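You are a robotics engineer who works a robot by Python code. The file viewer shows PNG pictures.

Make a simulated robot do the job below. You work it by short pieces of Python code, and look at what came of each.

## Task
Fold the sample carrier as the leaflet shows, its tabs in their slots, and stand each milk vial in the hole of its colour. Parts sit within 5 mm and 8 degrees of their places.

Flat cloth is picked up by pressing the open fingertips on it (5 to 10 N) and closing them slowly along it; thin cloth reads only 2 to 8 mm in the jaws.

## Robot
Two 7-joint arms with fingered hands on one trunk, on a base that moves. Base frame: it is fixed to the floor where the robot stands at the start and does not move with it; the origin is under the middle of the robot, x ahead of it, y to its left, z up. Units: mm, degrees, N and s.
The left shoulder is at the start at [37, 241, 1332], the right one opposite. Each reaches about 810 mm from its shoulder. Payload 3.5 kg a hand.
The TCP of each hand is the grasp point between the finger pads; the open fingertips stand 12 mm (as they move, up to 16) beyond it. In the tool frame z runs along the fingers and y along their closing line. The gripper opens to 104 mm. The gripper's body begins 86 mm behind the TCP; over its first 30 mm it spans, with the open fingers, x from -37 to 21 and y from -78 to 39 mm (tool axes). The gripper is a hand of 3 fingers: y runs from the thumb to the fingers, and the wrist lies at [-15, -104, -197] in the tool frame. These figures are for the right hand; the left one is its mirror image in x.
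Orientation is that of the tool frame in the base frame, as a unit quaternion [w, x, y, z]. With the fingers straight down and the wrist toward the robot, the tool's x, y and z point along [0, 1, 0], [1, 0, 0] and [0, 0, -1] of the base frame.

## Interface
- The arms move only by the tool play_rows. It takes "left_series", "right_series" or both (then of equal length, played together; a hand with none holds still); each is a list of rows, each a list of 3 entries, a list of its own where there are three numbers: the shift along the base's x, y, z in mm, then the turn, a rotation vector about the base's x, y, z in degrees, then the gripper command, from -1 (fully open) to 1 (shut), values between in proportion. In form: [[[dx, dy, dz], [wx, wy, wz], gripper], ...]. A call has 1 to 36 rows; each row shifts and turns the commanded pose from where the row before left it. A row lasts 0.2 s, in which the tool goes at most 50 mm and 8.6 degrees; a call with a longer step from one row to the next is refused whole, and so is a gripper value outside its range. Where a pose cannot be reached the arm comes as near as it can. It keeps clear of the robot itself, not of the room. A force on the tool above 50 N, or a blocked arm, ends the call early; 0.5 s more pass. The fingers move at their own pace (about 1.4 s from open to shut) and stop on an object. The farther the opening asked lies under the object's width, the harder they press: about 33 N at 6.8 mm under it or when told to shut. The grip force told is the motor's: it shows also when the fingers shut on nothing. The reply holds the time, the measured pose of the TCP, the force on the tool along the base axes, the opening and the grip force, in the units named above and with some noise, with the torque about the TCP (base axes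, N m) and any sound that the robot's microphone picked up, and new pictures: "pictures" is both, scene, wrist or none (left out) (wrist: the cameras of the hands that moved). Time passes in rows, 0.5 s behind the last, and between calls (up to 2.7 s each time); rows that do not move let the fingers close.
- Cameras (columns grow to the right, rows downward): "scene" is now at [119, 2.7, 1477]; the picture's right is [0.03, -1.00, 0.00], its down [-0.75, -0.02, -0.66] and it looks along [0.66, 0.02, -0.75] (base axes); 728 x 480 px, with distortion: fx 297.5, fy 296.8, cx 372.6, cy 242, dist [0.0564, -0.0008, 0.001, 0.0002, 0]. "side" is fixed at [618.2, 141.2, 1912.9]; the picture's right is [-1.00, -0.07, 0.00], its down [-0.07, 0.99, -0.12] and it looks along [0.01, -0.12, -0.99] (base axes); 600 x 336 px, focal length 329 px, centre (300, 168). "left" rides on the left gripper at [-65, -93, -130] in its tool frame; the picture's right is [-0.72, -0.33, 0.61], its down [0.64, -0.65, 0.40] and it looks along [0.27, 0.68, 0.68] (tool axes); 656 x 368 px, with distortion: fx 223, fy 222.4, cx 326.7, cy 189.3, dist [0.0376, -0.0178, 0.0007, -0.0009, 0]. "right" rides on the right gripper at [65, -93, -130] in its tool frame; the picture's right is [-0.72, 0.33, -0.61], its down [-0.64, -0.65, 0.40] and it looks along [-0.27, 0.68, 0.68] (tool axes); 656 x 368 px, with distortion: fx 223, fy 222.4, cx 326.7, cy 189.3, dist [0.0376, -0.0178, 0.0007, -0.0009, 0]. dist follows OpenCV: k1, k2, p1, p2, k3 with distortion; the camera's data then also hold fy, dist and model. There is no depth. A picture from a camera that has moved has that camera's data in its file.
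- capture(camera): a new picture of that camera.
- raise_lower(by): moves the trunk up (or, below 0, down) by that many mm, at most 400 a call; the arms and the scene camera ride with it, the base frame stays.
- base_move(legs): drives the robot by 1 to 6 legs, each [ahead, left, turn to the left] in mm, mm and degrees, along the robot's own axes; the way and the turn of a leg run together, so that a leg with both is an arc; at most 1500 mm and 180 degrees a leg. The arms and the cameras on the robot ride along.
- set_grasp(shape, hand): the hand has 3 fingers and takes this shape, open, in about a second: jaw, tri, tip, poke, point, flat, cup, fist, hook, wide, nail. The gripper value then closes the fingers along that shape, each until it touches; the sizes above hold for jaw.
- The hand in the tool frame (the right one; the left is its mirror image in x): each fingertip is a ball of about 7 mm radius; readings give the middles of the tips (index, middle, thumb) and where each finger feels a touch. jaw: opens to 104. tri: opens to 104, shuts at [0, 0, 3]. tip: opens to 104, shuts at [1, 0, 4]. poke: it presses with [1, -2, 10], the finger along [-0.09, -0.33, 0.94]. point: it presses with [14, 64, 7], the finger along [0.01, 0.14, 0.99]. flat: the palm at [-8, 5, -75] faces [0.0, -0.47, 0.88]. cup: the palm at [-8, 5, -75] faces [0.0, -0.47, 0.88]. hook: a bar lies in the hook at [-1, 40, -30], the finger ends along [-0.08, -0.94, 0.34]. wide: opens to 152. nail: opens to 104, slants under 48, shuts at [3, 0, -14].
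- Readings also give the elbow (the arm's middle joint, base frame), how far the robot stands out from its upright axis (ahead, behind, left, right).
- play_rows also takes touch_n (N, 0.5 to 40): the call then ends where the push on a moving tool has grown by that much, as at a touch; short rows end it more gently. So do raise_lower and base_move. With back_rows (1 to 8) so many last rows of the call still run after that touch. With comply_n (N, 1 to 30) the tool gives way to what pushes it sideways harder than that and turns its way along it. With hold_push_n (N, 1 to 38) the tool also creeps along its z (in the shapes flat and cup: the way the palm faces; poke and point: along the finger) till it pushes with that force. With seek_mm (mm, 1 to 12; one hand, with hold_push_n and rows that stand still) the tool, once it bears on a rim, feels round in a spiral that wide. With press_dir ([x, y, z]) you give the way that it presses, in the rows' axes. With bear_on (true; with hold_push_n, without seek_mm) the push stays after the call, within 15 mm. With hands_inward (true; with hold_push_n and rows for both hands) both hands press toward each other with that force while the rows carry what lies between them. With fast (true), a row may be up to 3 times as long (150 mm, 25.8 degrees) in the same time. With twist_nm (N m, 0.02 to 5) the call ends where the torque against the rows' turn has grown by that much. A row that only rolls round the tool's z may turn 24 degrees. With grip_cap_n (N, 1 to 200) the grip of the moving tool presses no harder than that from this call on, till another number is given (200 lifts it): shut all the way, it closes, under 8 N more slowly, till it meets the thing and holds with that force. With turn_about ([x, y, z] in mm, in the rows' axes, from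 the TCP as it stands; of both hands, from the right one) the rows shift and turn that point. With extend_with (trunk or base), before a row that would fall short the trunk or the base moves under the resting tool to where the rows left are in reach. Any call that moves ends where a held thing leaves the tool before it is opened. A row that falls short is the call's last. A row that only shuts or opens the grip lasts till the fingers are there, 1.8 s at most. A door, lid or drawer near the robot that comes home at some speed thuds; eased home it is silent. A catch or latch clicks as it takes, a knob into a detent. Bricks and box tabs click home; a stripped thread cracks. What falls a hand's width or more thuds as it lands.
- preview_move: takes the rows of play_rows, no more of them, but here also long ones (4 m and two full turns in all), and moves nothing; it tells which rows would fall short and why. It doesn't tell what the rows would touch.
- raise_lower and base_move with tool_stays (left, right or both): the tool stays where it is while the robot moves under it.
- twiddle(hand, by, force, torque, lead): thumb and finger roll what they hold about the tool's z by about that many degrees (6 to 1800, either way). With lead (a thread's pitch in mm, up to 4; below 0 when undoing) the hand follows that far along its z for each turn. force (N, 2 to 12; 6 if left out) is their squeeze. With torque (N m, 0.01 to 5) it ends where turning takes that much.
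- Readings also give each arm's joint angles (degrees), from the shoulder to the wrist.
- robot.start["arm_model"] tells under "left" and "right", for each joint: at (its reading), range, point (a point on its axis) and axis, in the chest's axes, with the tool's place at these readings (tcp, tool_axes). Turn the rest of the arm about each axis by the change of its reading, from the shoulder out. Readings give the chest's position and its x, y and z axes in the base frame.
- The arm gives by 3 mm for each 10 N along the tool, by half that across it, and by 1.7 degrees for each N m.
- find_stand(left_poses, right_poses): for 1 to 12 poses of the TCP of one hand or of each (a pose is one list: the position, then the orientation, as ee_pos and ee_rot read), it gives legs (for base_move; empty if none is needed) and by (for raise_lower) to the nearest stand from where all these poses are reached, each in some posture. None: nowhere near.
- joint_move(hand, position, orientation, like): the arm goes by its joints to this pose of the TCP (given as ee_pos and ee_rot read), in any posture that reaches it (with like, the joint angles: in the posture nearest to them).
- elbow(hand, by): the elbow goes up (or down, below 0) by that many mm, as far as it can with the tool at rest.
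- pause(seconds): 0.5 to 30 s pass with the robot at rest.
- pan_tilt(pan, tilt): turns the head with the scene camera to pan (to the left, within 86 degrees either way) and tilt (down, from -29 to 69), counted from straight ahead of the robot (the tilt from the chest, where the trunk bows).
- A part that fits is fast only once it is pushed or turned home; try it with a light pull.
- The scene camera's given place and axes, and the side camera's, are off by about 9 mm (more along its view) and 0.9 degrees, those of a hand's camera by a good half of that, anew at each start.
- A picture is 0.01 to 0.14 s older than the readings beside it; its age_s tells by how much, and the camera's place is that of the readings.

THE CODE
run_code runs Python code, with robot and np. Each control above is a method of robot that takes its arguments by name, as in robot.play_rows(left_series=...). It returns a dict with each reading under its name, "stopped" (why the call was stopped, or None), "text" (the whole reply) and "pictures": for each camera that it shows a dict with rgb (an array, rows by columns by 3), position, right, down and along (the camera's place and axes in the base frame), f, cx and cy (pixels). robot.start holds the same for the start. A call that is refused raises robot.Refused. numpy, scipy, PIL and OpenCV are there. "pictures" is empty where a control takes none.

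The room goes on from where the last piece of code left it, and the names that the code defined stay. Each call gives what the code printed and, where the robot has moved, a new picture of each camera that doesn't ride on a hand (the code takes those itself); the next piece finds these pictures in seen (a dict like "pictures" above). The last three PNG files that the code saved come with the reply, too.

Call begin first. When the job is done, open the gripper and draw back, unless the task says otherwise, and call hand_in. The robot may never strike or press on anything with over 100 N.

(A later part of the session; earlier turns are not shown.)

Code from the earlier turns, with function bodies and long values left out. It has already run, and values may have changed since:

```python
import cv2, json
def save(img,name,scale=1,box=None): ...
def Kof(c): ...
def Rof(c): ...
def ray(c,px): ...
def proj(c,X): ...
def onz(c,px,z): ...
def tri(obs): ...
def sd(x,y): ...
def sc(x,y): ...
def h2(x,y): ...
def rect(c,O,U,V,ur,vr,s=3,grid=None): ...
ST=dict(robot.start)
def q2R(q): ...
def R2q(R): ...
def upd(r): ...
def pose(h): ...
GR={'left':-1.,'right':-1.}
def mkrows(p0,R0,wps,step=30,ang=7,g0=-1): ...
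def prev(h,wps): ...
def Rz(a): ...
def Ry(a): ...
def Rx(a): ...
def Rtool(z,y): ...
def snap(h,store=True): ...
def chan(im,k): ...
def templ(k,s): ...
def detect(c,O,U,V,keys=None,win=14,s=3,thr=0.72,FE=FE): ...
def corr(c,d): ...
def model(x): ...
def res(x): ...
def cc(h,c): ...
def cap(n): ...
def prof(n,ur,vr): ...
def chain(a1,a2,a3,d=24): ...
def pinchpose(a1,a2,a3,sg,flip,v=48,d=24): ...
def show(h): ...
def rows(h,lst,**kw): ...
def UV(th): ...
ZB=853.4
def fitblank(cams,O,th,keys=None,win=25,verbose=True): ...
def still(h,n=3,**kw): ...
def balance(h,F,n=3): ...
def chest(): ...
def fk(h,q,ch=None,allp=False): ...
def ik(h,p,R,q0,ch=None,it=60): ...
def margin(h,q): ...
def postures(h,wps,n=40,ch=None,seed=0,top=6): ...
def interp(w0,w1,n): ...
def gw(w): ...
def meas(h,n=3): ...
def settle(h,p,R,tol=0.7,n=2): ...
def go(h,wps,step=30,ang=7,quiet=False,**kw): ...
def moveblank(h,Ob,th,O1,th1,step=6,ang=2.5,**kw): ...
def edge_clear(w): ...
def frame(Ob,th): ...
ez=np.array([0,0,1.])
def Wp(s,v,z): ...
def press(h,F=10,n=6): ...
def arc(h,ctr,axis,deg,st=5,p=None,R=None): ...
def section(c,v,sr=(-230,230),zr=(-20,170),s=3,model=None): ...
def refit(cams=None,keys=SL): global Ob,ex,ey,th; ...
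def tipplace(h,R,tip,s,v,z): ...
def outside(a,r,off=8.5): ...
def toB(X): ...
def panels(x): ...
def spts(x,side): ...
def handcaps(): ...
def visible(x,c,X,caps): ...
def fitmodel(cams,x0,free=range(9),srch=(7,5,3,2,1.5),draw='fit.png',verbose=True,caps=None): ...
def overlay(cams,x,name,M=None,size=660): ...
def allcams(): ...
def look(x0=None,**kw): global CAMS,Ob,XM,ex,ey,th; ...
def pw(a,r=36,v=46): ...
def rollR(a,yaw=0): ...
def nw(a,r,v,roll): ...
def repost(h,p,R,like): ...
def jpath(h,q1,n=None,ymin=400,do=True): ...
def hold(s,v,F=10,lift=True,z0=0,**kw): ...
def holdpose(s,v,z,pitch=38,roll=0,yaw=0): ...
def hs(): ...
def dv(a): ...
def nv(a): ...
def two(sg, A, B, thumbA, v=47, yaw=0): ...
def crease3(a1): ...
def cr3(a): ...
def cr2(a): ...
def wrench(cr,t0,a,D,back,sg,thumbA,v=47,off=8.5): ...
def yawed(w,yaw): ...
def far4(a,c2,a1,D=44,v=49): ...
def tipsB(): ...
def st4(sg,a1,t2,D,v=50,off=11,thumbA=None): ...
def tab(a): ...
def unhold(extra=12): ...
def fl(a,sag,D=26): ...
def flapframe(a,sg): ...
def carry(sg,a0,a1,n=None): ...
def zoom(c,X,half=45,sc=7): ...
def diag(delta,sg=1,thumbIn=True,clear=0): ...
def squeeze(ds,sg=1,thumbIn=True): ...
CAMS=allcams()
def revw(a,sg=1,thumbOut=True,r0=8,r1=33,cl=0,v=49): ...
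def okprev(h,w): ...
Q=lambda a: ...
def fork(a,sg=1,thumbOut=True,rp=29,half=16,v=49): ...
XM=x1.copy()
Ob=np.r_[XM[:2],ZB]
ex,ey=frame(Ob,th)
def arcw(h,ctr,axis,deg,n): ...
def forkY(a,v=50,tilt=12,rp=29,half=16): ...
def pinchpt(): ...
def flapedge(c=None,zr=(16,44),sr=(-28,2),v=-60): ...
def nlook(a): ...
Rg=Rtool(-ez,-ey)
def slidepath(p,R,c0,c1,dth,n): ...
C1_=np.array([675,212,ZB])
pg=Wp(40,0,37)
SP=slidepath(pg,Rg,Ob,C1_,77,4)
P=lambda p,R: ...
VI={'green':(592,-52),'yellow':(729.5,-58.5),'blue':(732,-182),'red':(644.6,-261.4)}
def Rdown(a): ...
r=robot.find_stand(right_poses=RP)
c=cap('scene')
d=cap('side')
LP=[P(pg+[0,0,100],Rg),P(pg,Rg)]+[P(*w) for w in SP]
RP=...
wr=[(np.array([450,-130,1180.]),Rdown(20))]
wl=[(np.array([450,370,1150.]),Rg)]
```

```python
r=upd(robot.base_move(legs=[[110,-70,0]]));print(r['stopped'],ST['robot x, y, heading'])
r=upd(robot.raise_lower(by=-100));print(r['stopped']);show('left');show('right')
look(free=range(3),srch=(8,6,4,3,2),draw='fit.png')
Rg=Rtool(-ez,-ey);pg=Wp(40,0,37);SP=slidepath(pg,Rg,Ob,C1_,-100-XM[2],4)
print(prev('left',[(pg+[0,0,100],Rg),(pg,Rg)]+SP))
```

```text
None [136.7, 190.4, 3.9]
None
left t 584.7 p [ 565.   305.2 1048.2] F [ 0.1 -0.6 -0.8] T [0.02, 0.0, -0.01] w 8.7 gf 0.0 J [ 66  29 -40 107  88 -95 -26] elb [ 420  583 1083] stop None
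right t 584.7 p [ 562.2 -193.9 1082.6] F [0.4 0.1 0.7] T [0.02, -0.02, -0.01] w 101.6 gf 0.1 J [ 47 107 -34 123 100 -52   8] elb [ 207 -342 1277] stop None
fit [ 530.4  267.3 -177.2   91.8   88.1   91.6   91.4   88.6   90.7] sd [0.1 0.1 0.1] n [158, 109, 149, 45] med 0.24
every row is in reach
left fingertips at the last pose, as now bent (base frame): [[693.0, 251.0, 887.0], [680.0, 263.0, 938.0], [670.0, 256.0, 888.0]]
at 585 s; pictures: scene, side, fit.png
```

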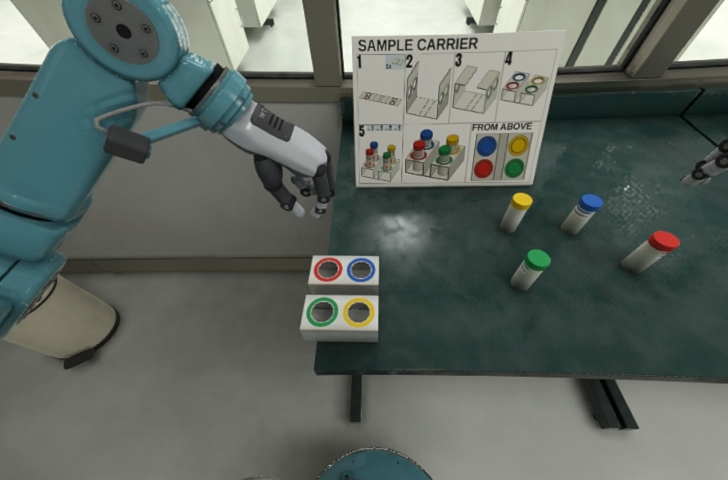

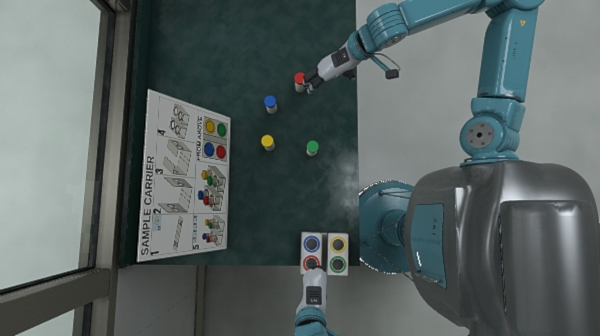

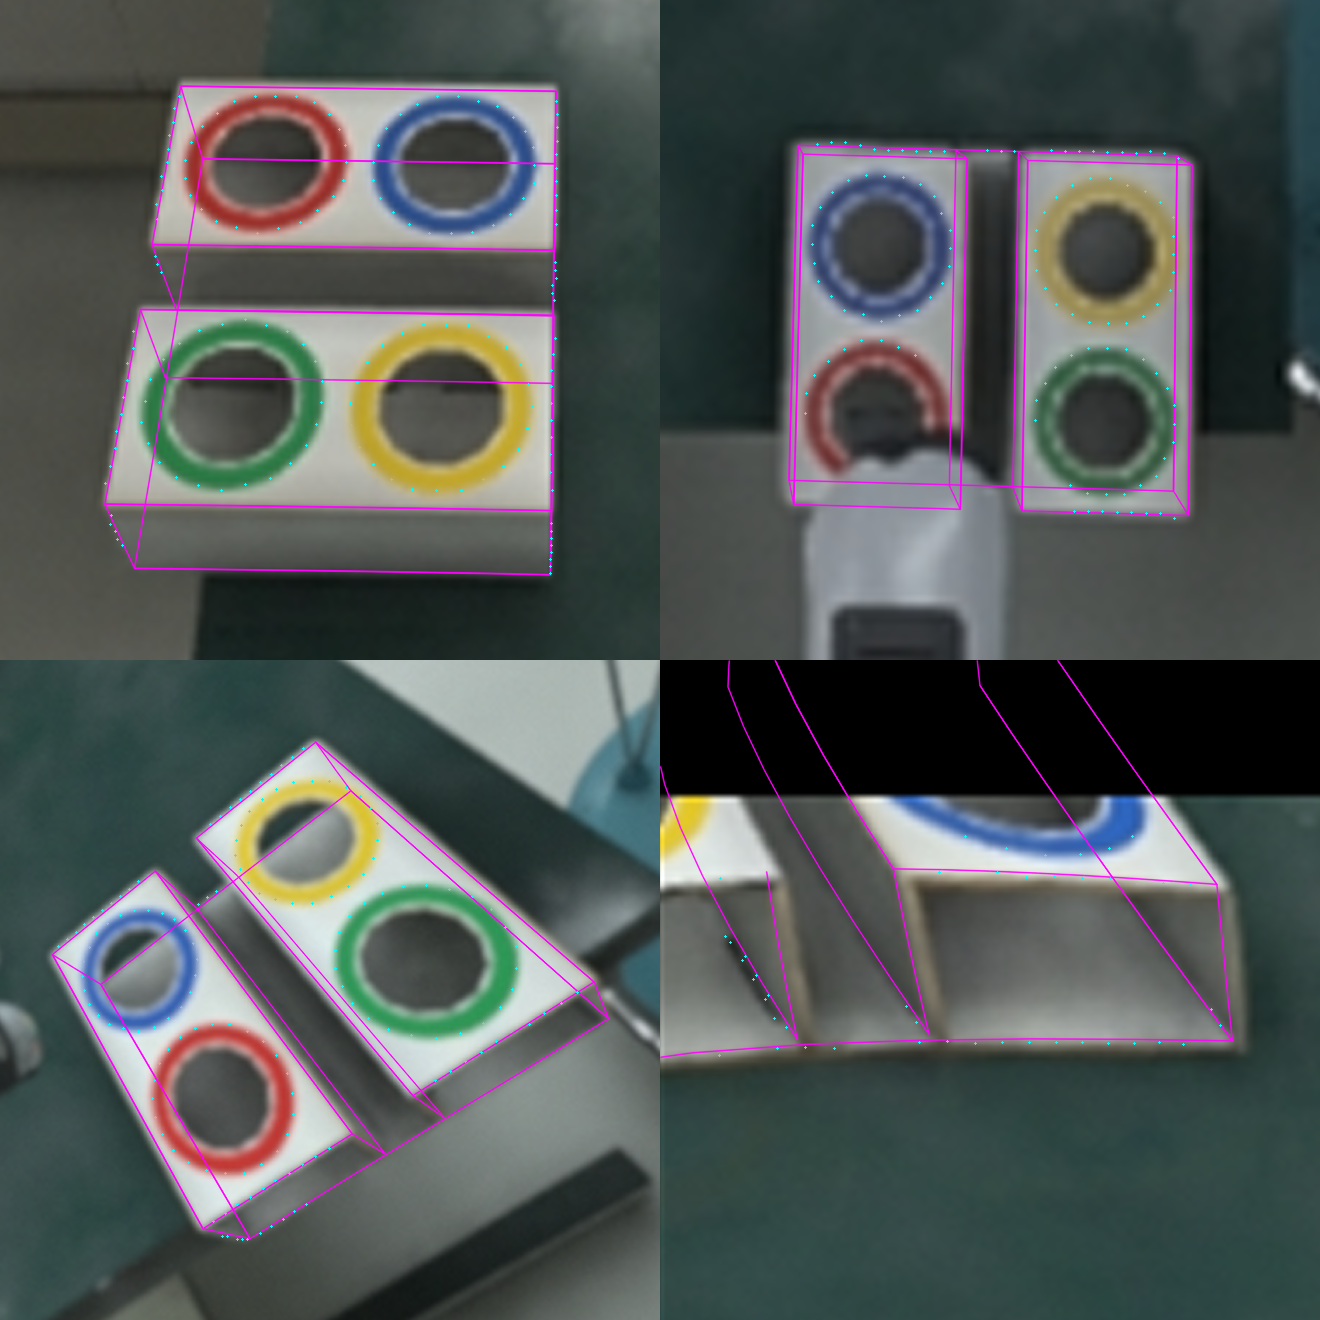

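```python
pg=Wp(39.5,0,38)-Rg@np.array([0,-0.4,0])
go('left',[(pg+[0,0,40],Rg,gw(38))],step=25);still('left',2);tipsB()
p,R=pose('left');err=pg+[0,0,40]-p;print(err.round(1))
go('left',[(pg,Rg)],step=6,touch_n=2);tipsB()
rows('left',[[[0,0,0],[0,0,0],1]]*4,grip_cap_n=4);tipsB()
c=cap('scene');d=cap('left')
save(np.hstack([zoom(c,Wp(20,0,45),55,6),zoom(d,Wp(30,0,45),110,3)]),'z.png',1)
```

```text
left t 586.2 p [571.1 268.3 930.6] F [ 0.1 -0.5 -0.2] T [-0.01, -0.01, -0.02] w 36.7 gf 0.1 J [ 55  26 -47 103  76 -83 -33] elb [ 399  564 1033] stop None
left t 586.6 p [571.1 268.5 930.8] F [-0.6 -0.3  0.3] T [-0.02, 0.03, 0.0] w 36.7 gf 0.0 J [ 55  26 -47 103  76 -83 -33] elb [ 398  562 1029] stop None
tips [array([ 41. , -26.5,  73.6]), array([40.6, 26.3, 73.6])]
[-1.2  0.3  0.6]
left t 588.5 p [568.3 271.1 892.3] F [-0.1  0.1 -0.7] T [0.01, -0.01, 0.02] w 36.7 gf 0.0 J [ 51  26 -49 101  74 -80 -37] elb [ 384  562 1016] stop None
tips [array([ 38.4, -23.7,  34.9]), array([37.8, 29.1, 35.3])]
left t 590.4 p [568.3 271.2 892.4] F [0.4 0.5 0.1] T [-0.02, 0.01, 0.03] w 13.2 gf 3.1 J [ 51  26 -49 101  73 -80 -37] elb [ 384  562 1016] stop None
tips [array([37.7, -8.3, 34.8]), array([37.3, 18.6, 36.9])]
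at 590 s; pictures: scene, side, z.png
```

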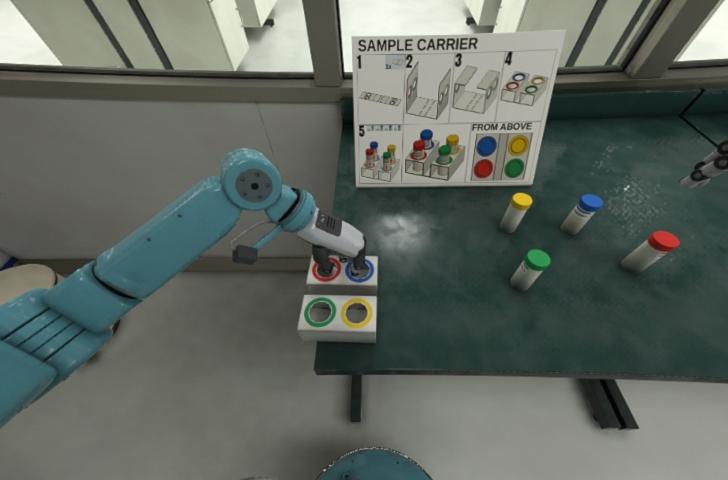

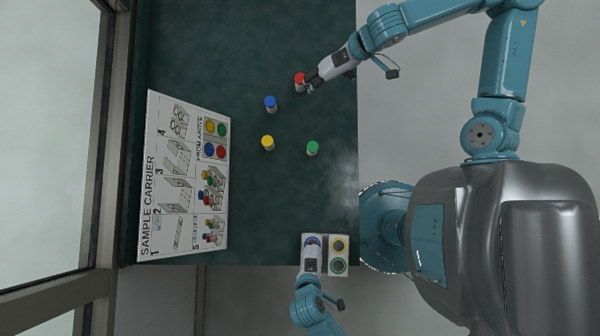

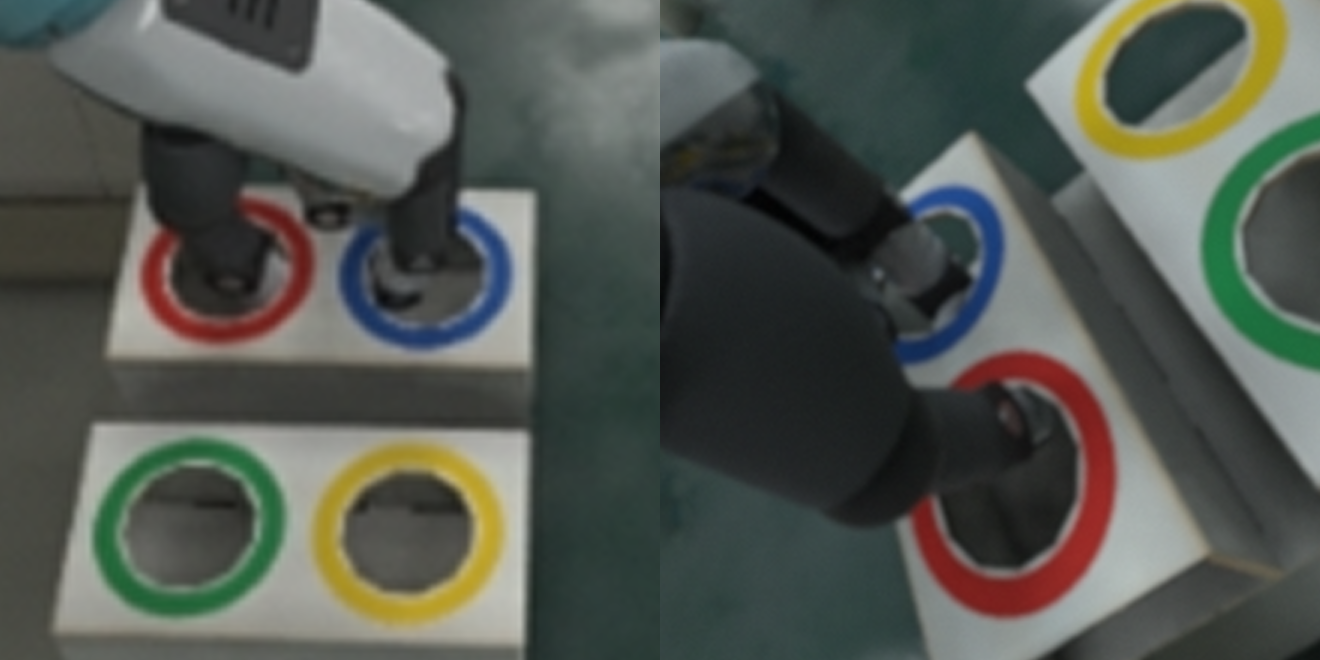

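```python
p,R=pose('left');c0=Ob+3*ey;cm=np.array([560,222,ZB]);dth=-100-XM[2]
W1=slidepath(p,R,c0,cm,0,3);W2=slidepath(*W1[-1],cm,C1_,dth,20)
assert okprev('left',W1+W2)
go('left',W1,step=8,ang=3,touch_n=5)
go('left',W2,step=8,ang=4.2,touch_n=5)
look(np.r_[C1_[:2],-100,XM[3:]],free=range(3),srch=(12,8,6,4,3,2),draw='fit.png');tipsB()
```

```text
left t 593.1 p [598.6 221.8 891.5] F [ 0.   0.  -0.4] T [0.03, 0.01, 0.02] w 10.7 gf 2.7 J [ 56  17 -52  90  71 -79 -38] elb [ 412  515 1022] stop None
left t 597.6 p [681.4 250.5 893.6] F [ 0.1  0.  -0.3] T [0.01, -0.03, -0.01] w 12.8 gf 3.0 J [ 50   9 -48  93  17 -85  37] elb [402 474 996] stop None
fit [ 673.8  211.1 -100.5   91.8   88.1   91.6   91.4   88.6   90.7] sd [0.  0.1 0.1] n [148, 83, 126, 133] med 0.49
tips [array([ 39.8, -10.7,  36. ]), array([38.6, 16. , 38.7])]
at 598 s; pictures: scene, side, fit.png
```

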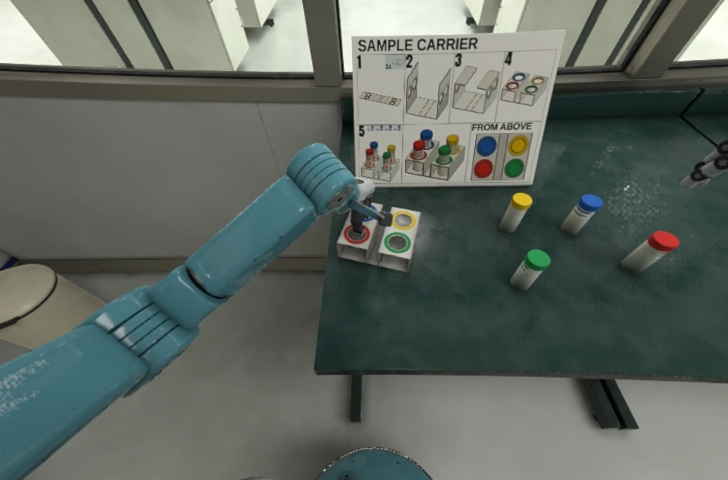

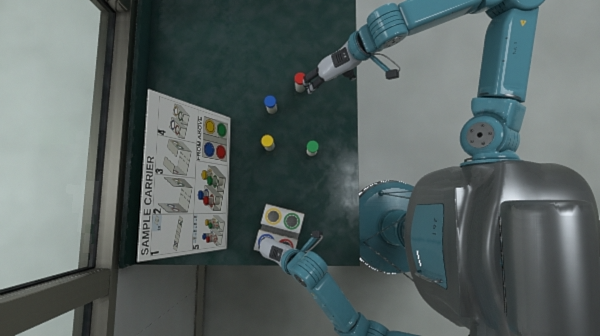

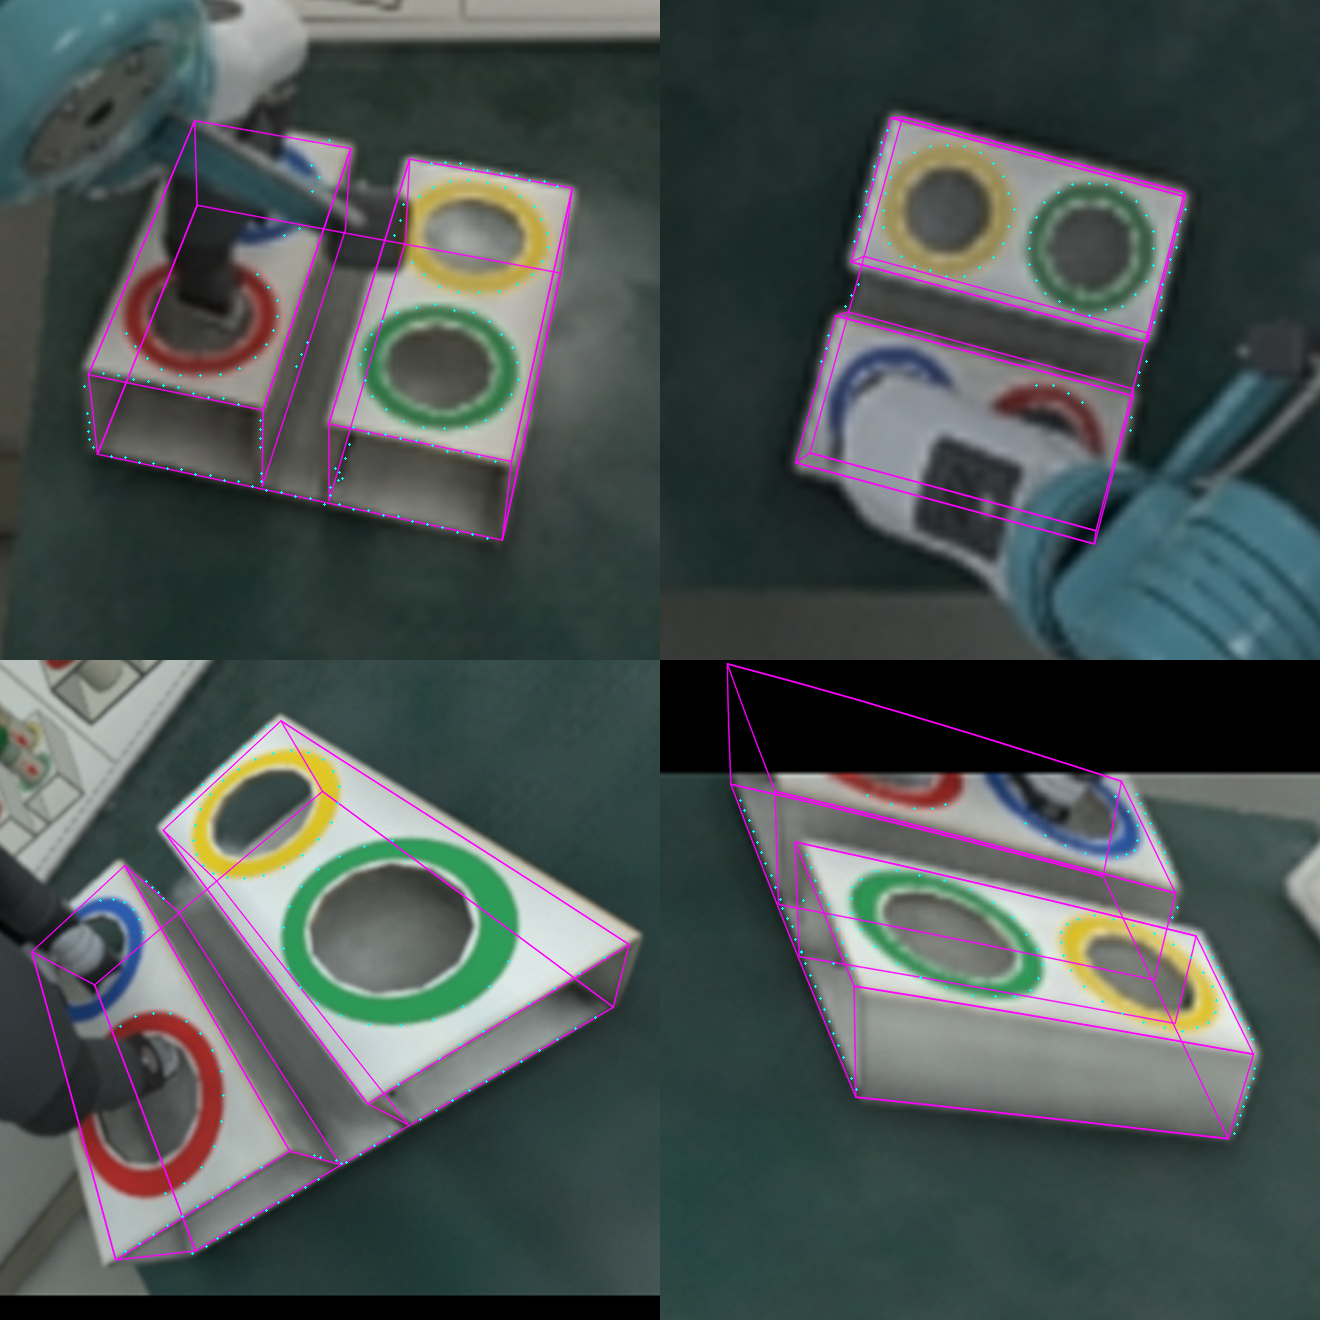

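```python
p,R=pose('left')
go('left',[(p+[0,0,-1.5],R)],quiet=True)
rows('left',[[[0,0,0],[0,0,0],gw(34)]]*3);tipsB()
p,R=pose('left')
go('left',[(p+[0,0,45],R)],step=8,touch_n=3,quiet=True)
w=[(p+[0,0,110],R),(np.array([640,470,1020.]),Rdown(-10))];assert okprev('left',w)
go('left',w,step=30)
look(free=range(3),srch=(6,4,3,2),draw=None);print(XM.round(1))
x_=fitmodel(CAMS,XM,srch=(3,2,1.5),draw='fit.png');print(x_.round(1))
save(CAMS[2]['rgb'],'l.png',2);save(CAMS[3]['rgb'],'r.png',2)
```

```text
left t 599.8 p [683.5 248.6 891.8] F [-0.3  0.9 -0.4] T [0.03, 0.01, 0.0] w 33.0 gf 0.1 J [ 50   9 -48  93  17 -84  37] elb [403 475 997] stop None
tips [array([ 39. , -26.8,  33.6]), array([39.2, 21.9, 35.7])]
left t 604.8 p [ 642.1  469.9 1021.1] F [-0.5 -0.3 -0.4] T [0.0, -0.01, 0.03] w 33.0 gf 0.1 J [ 56  46 -33 114  52 -90  30] elb [ 352  654 1076] stop None
fit [673.  212.2 -99.7  91.8  88.1  91.6  91.4  88.6  90.7] sd [0.1 0.1 0.1] n [182, 142, 163, 121] med 0.27
[673.  212.2 -99.7  91.8  88.1  91.6  91.4  88.6  90.7]
fit [673.3 212.2 -99.6  92.   88.7  91.7  90.7  90.5  88. ] sd [0.1 0.4 0.1 0.6 0.6 3.2 0.6 0.7 1.5] n [177, 140, 163, 120] med 0.24
[673.3 212.2 -99.6  92.   88.7  91.7  90.7  90.5  88. ]
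at 605 s; pictures: scene, side, fit.png, l.png, r.png
```

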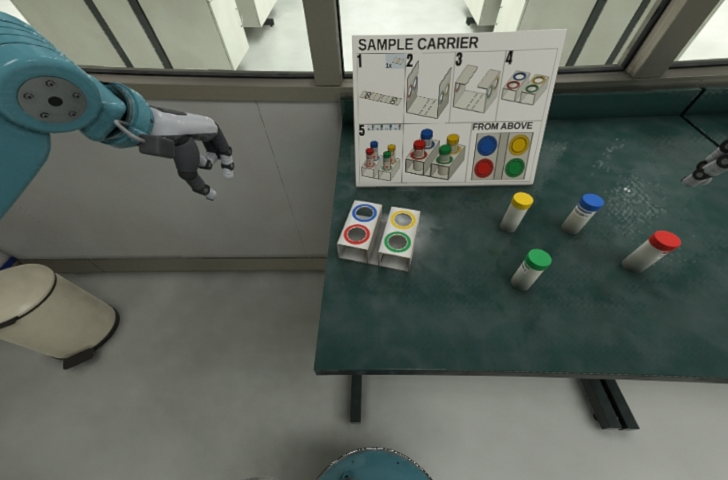

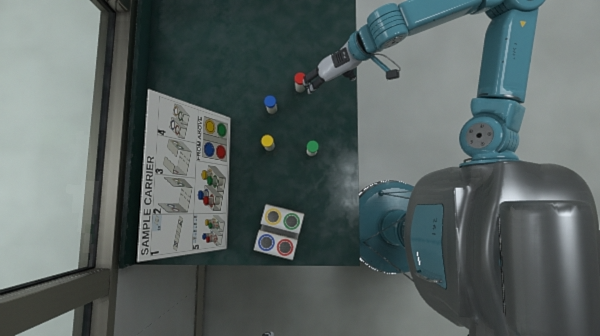

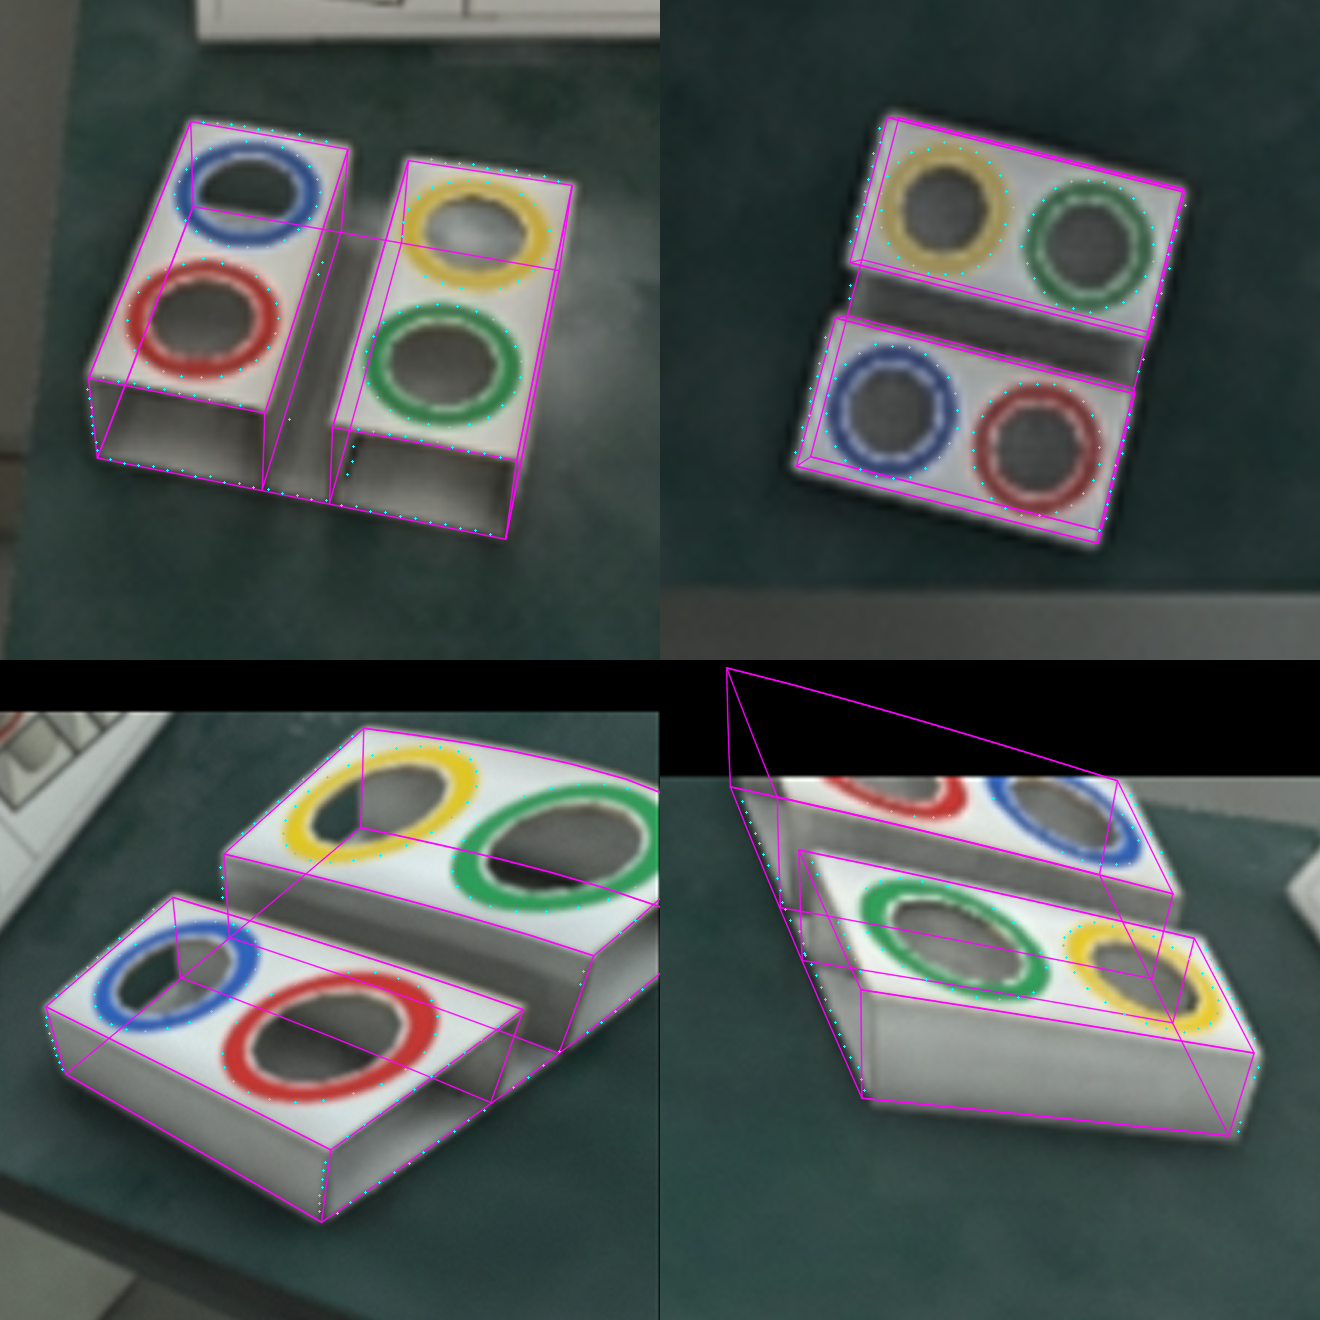

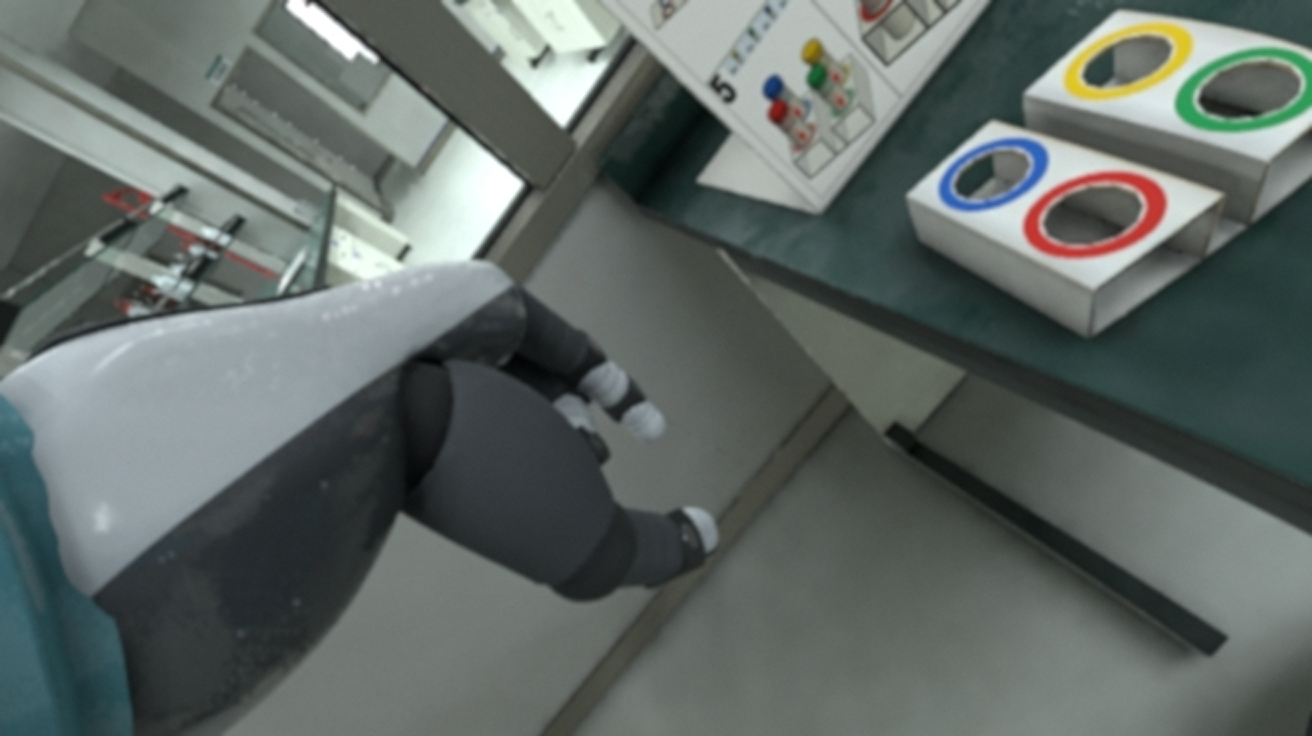

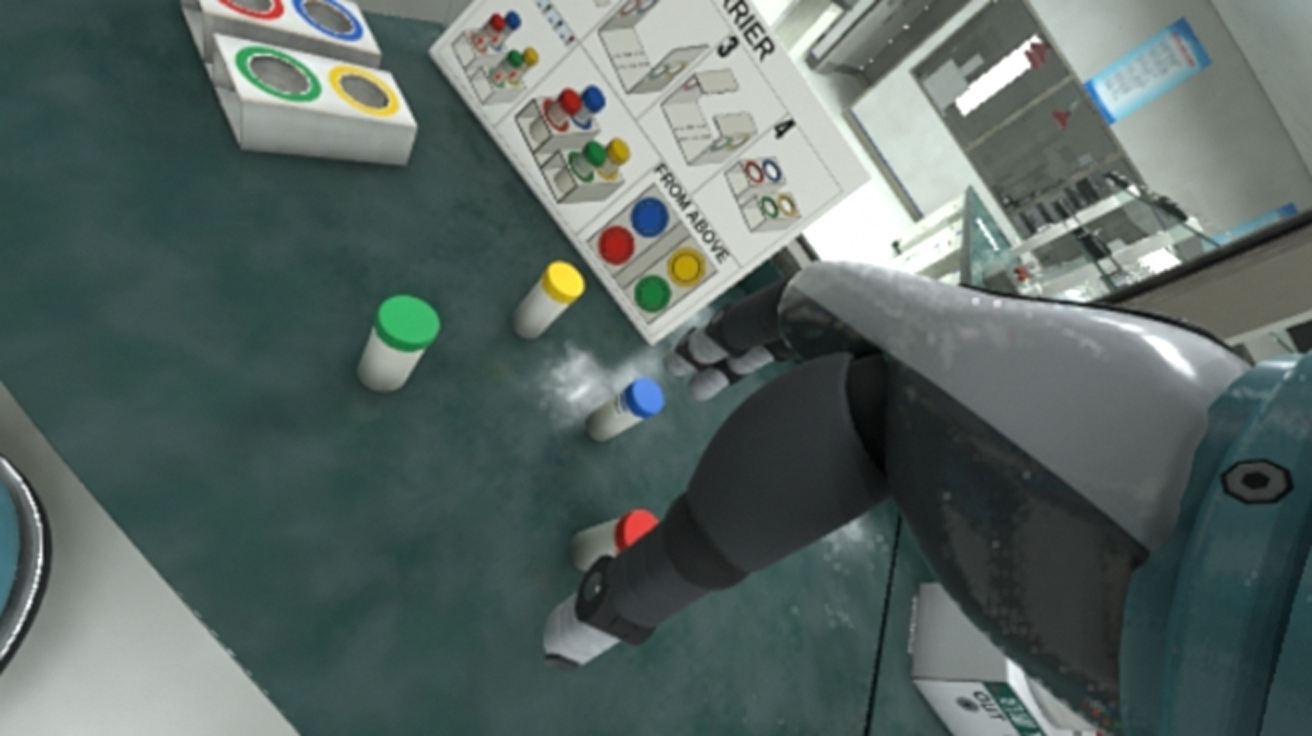

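```python
XM=x_.copy();XM[5]=91.3;XM[8]=89.8;Ob=np.r_[XM[:2],ZB];th=XM[2];ex,ey=frame(Ob,th)
def holes():
    o={}
    for n,sg,v in (('red',1,29),('blue',1,-29),('green',-1,29),('yellow',-1,-29)):
        a=XM[3:6] if sg>0 else XM[6:9];m=(cr2(a)+cr3(a))/2;o[n]=Wp(sg*m[0],v,m[1]+1.5)
    return o
HO=holes();print({k:v.round(1) for k,v in HO.items()})
def colmask(im,n):
    im=im.astype(np.float32);r,g,b=im[...,0],im[...,1],im[...,2];s=im.sum(2)+20
    f={'red':(r-np.maximum(g,b))/s,'green':(g-np.maximum(r,b))/s,'blue':(b-np.maximum(r,g))/s,'yellow':(np.minimum(r,g)-b)/s}[n]
    return f
from scipy.optimize import least_squares
from scipy.spatial import ConvexHull
def projN(c,X): return np.array([proj(c,x) for x in X])
def capedge(c,n,X,r=17,h=12):
    # sub-pixel outline of the coloured cap along rays from its middle
    f=cv2.GaussianBlur(colmask(c['rgb'],n),(0,0),0.5);q0=proj(c,np.array(X)-[0,0,h/2]);rp=np.linalg.norm(proj(c,np.array(X)+r*np.array(c['right']))-proj(c,X))
    pts=[]
    for a in np.linspace(0,2*np.pi,40,endpoint=False):
        t=np.arange(0,2.0*rp,0.1);P_=(q0+t[:,None]*[np.cos(a),np.sin(a)]).astype(np.float32)
        y=cv2.remap(f,P_[:,0][None],P_[:,1][None],cv2.INTER_LINEAR)[0];hi=np.median(y[:max(3,len(y)//6)]);lo=np.median(y[-len(y)//6:])
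        if hi-lo<0.06: continue
        i=np.argmax(y<(hi+lo)/2)
        if i>0: pts.append(P_[i])
    return np.array(pts)
AN=np.linspace(0,2*np.pi,36,endpoint=False)
def capres(c,pts,x,y,zt,r,h):
    X=[[x+r*np.cos(a),y+r*np.sin(a),z] for z in (zt,zt-h) for a in AN];H=ConvexHull(projN(c,np.array(X))).equations
    return (pts@H[:,:2].T+H[:,2]).max(1)
def fitcap(n,xy,cams,zt=934,r=17,h=12,free=(0,1,2,3,4)):
    x0=np.array([xy[0],xy[1],zt,r,h],float);free=list(free)
    for it in range(2):
        E=[capedge(c,n,x0[:3],x0[3],x0[4]) for c in cams]
        def res(u):
            x=x0.copy();x[free]=u;return np.concatenate([capres(c,e,*x) for c,e in zip(cams,E) if len(e)>8])
        s=least_squares(res,x0[free],loss='soft_l1',f_scale=0.4,diff_step=None,x_scale=1);x0[free]=s.x
    return x0,np.median(abs(s.fun))
for n,v in VI.items():
    cams=[CAMS[0],CAMS[1]]+([CAMS[3]] if n!='red' else [])
    x,e=fitcap(n,v,cams);print(n,x.round(1),round(e,2),[fitcap(n,v,[c],zt=x[2],r=x[3],h=x[4],free=(0,1))[0][:2].round(1) for c in cams])
g=VI['green'];c=CAMS[3];dd=np.array([g[0],g[1],0])-np.array(c['position'])*[1,1,0];dd/=np.linalg.norm(dd);u=np.cross(dd,[0,0,1])
save(rect(c,np.array([g[0],g[1],850.5]),u,ez,(-35,35),(-15,105),7,10),'v.png',1)
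```

```text
{'red': array([651.3, 255.9, 898. ]), 'blue': array([708.5, 246.2, 898. ]), 'green': array([637.9, 177.2, 897.8]), 'yellow': array([695.1, 167.5, 897.8])}
green [593.9 -52.5 934.4  17.9  12. ] 0.38 [array([592.8, -52. ]), array([591.5, -53.3]), array([594.9, -52.3])]
yellow [731.7 -58.7 934.5  19.6  10.9] 0.35 [array([730.5, -58.3]), array([731. , -59.2]), array([733. , -58.6])]
blue [ 733.8 -183.3  934.9   17.9   12.8] 0.26 [array([ 733.5, -182.9]), array([ 732.7, -183.4]), array([ 734.8, -183.5])]
red [ 647.6 -265.6  933.1   17.1   13.6] 0.14 [array([ 647.5, -265.6]), array([ 647.7, -265.3])]
at 605 s; pictures: v.png
```

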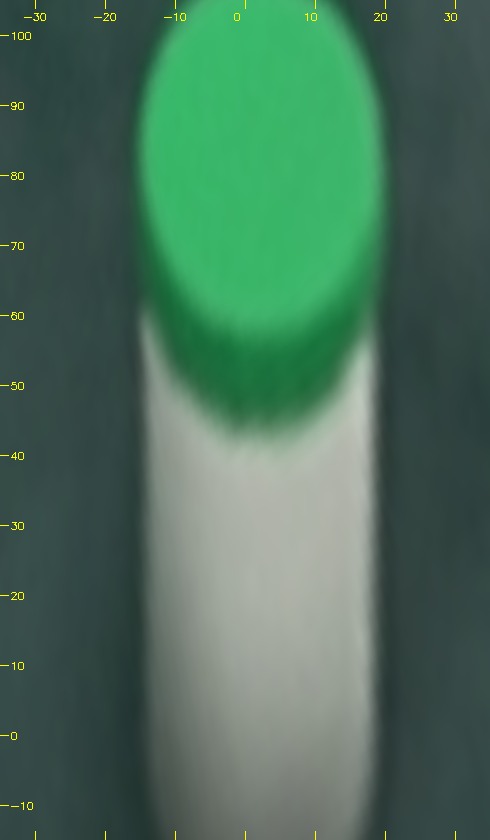

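```python
VI={'green':(593,-52.5),'yellow':(731.3,-58.7),'blue':(733.5,-183.2),'red':(647.5,-265.3)}
for a1,a2 in ((30,60),(45,80),(20,45)):
  for n in ('blue','red','yellow','green'):
    v=VI[n];h=HO[n]
    t=prev('right',[(np.r_[v,1030],Rdown(a1)),(np.r_[v,912],Rdown(a1)),(np.r_[v,1030],Rdown(a1)),(np.r_[h[:2],1030],Rdown(a2)),(np.r_[h[:2],915],Rdown(a2))])
    print(a1,a2,n,t.split('\n')[0][:150])
w=[(np.r_[VI['blue'],985],Rdown(30),gw(60))]
if okprev('right',[w[0][:2]]):
    go('right',[(np.r_[VI['blue'],1060],Rdown(30),gw(60))]+w,step=30);still('right',2)
    c=cap('right');save(c['rgb'],'r.png',2);print(ST['right_fingertips'])
    print(fitcap('blue',VI['blue'],[c],zt=934,r=17.2,h=13,free=(0,1)))
```

```text
30 60 blue every row is in reach
30 60 red every row is in reach
30 60 yellow every row is in reach
30 60 green every row is in reach
45 80 blue every row is in reach
45 80 red every row is in reach
45 80 yellow every row is in reach
45 80 green every row is in reach
20 45 blue every row is in reach
20 45 red every row is in reach
20 45 yellow every row is in reach
20 45 green every row is in reach
right t 606.9 p [ 734.3 -183.1  982. ] F [0.  0.4 0. ] T [-0.03, 0.01, -0.02] w 60.0 gf 0.1 J [ 56  56 -29  81  74 -74 -18] elb [ 385 -277 1102] stop None
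right t 607.5 p [ 734.2 -182.8  982.3] F [ 0.2  0.2 -0.1] T [0.04, -0.01, 0.0] w 60.0 gf 0.0 J [ 56  56 -29  81  74 -74 -18] elb [ 385 -277 1102] stop None
[[6.6, 36.7, 3.6], [-11.2, 37.2, 3.8], [0.0, -38.3, 3.1]]
Traceback (most recent call last):
  File "code129", line 11, in <module>
    print(fitcap('blue',VI['blue'],[c],zt=934,r=17.2,h=13,free=(0,1)))
          ~~~~~~^^^^^^^^^^^^^^^^^^^^^^^^^^^^^^^^^^^^^^^^^^^^^^^^^^^^^
  File "code128", line 36, in fitcap
    s=least_squares(res,x0[free],loss='soft_l1',f_scale=0.4,diff_step=None,x_scale=1);x0[free]=s.x
  File "code128", line 35, in res
    x=x0.copy();x[free]=u;return np.concatenate([capres(c,e,*x) for c,e in zip(cams,E) if len(e)>8])
                                 ~~~~~~~~~~~~~~^^^^^^^^^^^^^^^^^^^^^^^^^^^^^^^^^^^^^^^^^^^^^^^^^^^^^
ValueError: need at least one array to concatenate
at 608 s; pictures: scene, side, r.png
```

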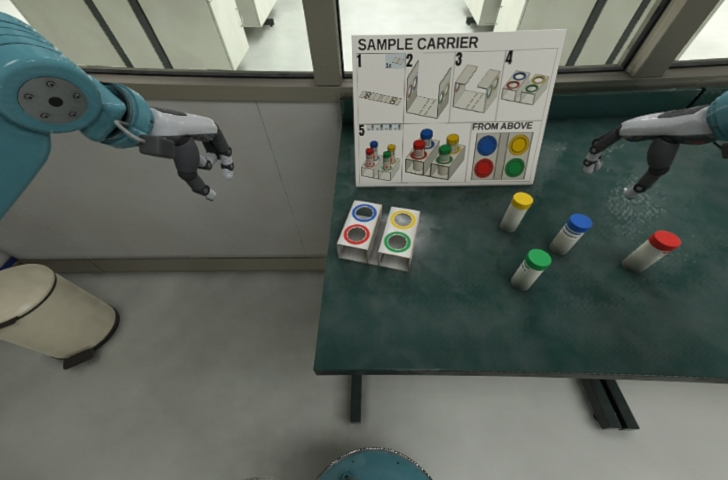

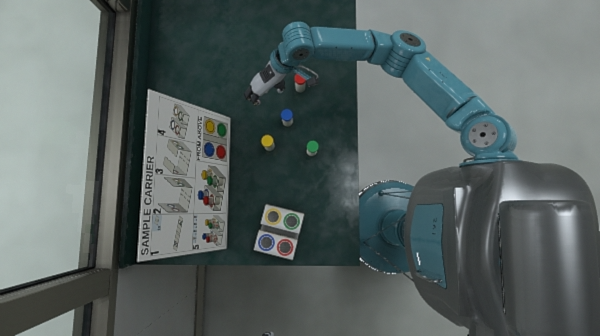

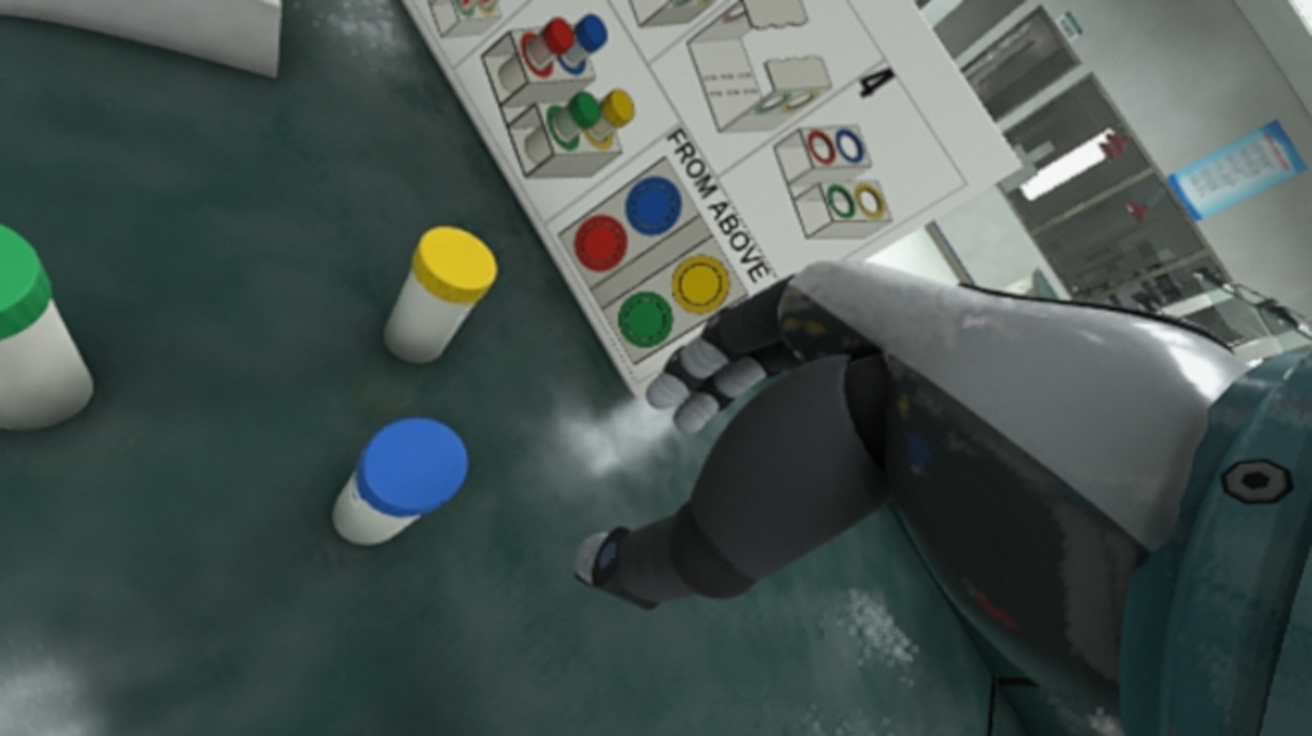

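```python
upd(robot.pause(seconds=2))
look(free=range(3),srch=(6,4,3,2),draw=None);HO=holes()
VI['blue']=tuple(onz(CAMS[1],(287,115),930)[:2]);print(VI['blue'])
for n,v in VI.items():
    cams=[CAMS[0],CAMS[1]]+([CAMS[3]] if n in('blue','yellow') else [])
    try:
        x,e=fitcap(n,v,cams,zt=934,r=17.4,h=13,free=(0,1,2));print(n,x.round(1),round(e,2),[fitcap(n,x[:2],[c],zt=934,r=17.4,h=13,free=(0,1))[0][:2].round(1) for c in cams]);VI[n]=tuple(x[:2])
    except Exception as e_: print(n,'fail',e_)
c=CAMS[3];ims=[]
for n in ('blue','yellow'):
    g=VI[n];dd=np.array([g[0],g[1],0])-np.array(c['position'])*[1,1,0];dd/=np.linalg.norm(dd);u=np.cross(dd,[0,0,1])
    ims.append(rect(c,np.array([g[0],g[1],850.5]),u,ez,(-35,35),(-35,115),7,10))
save(np.hstack(ims),'v.png',1)
```

```text
fit [673.2 211.9 -99.7  92.   88.7  91.3  90.7  90.5  89.8] sd [0.1 0.1 0.1] n [178, 142, 162, 4] med 0.25
(np.float64(675.7806223582577), np.float64(-142.2361434201493))
green [592.  -51.6 936.3  17.4  13. ] 0.49 [array([593.7, -52.6]), array([591.3, -53.5])]
yellow [730.9 -58.  936.6  17.4  13. ] 0.72 [array([732. , -58.9]), array([731.5, -59.2]), array([732.4, -56.4])]
blue [ 679.  -143.2  935.6   17.4   13. ] 0.33 [array([ 679.5, -144.4]), array([ 678.2, -144.9]), array([ 679.6, -142.9])]
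red [ 646.4 -263.4  934.4   17.4   13. ] 0.16 [array([ 646.7, -264. ]), array([ 646.7, -262.8])]
at 610 s; pictures: scene, side, v.png
```

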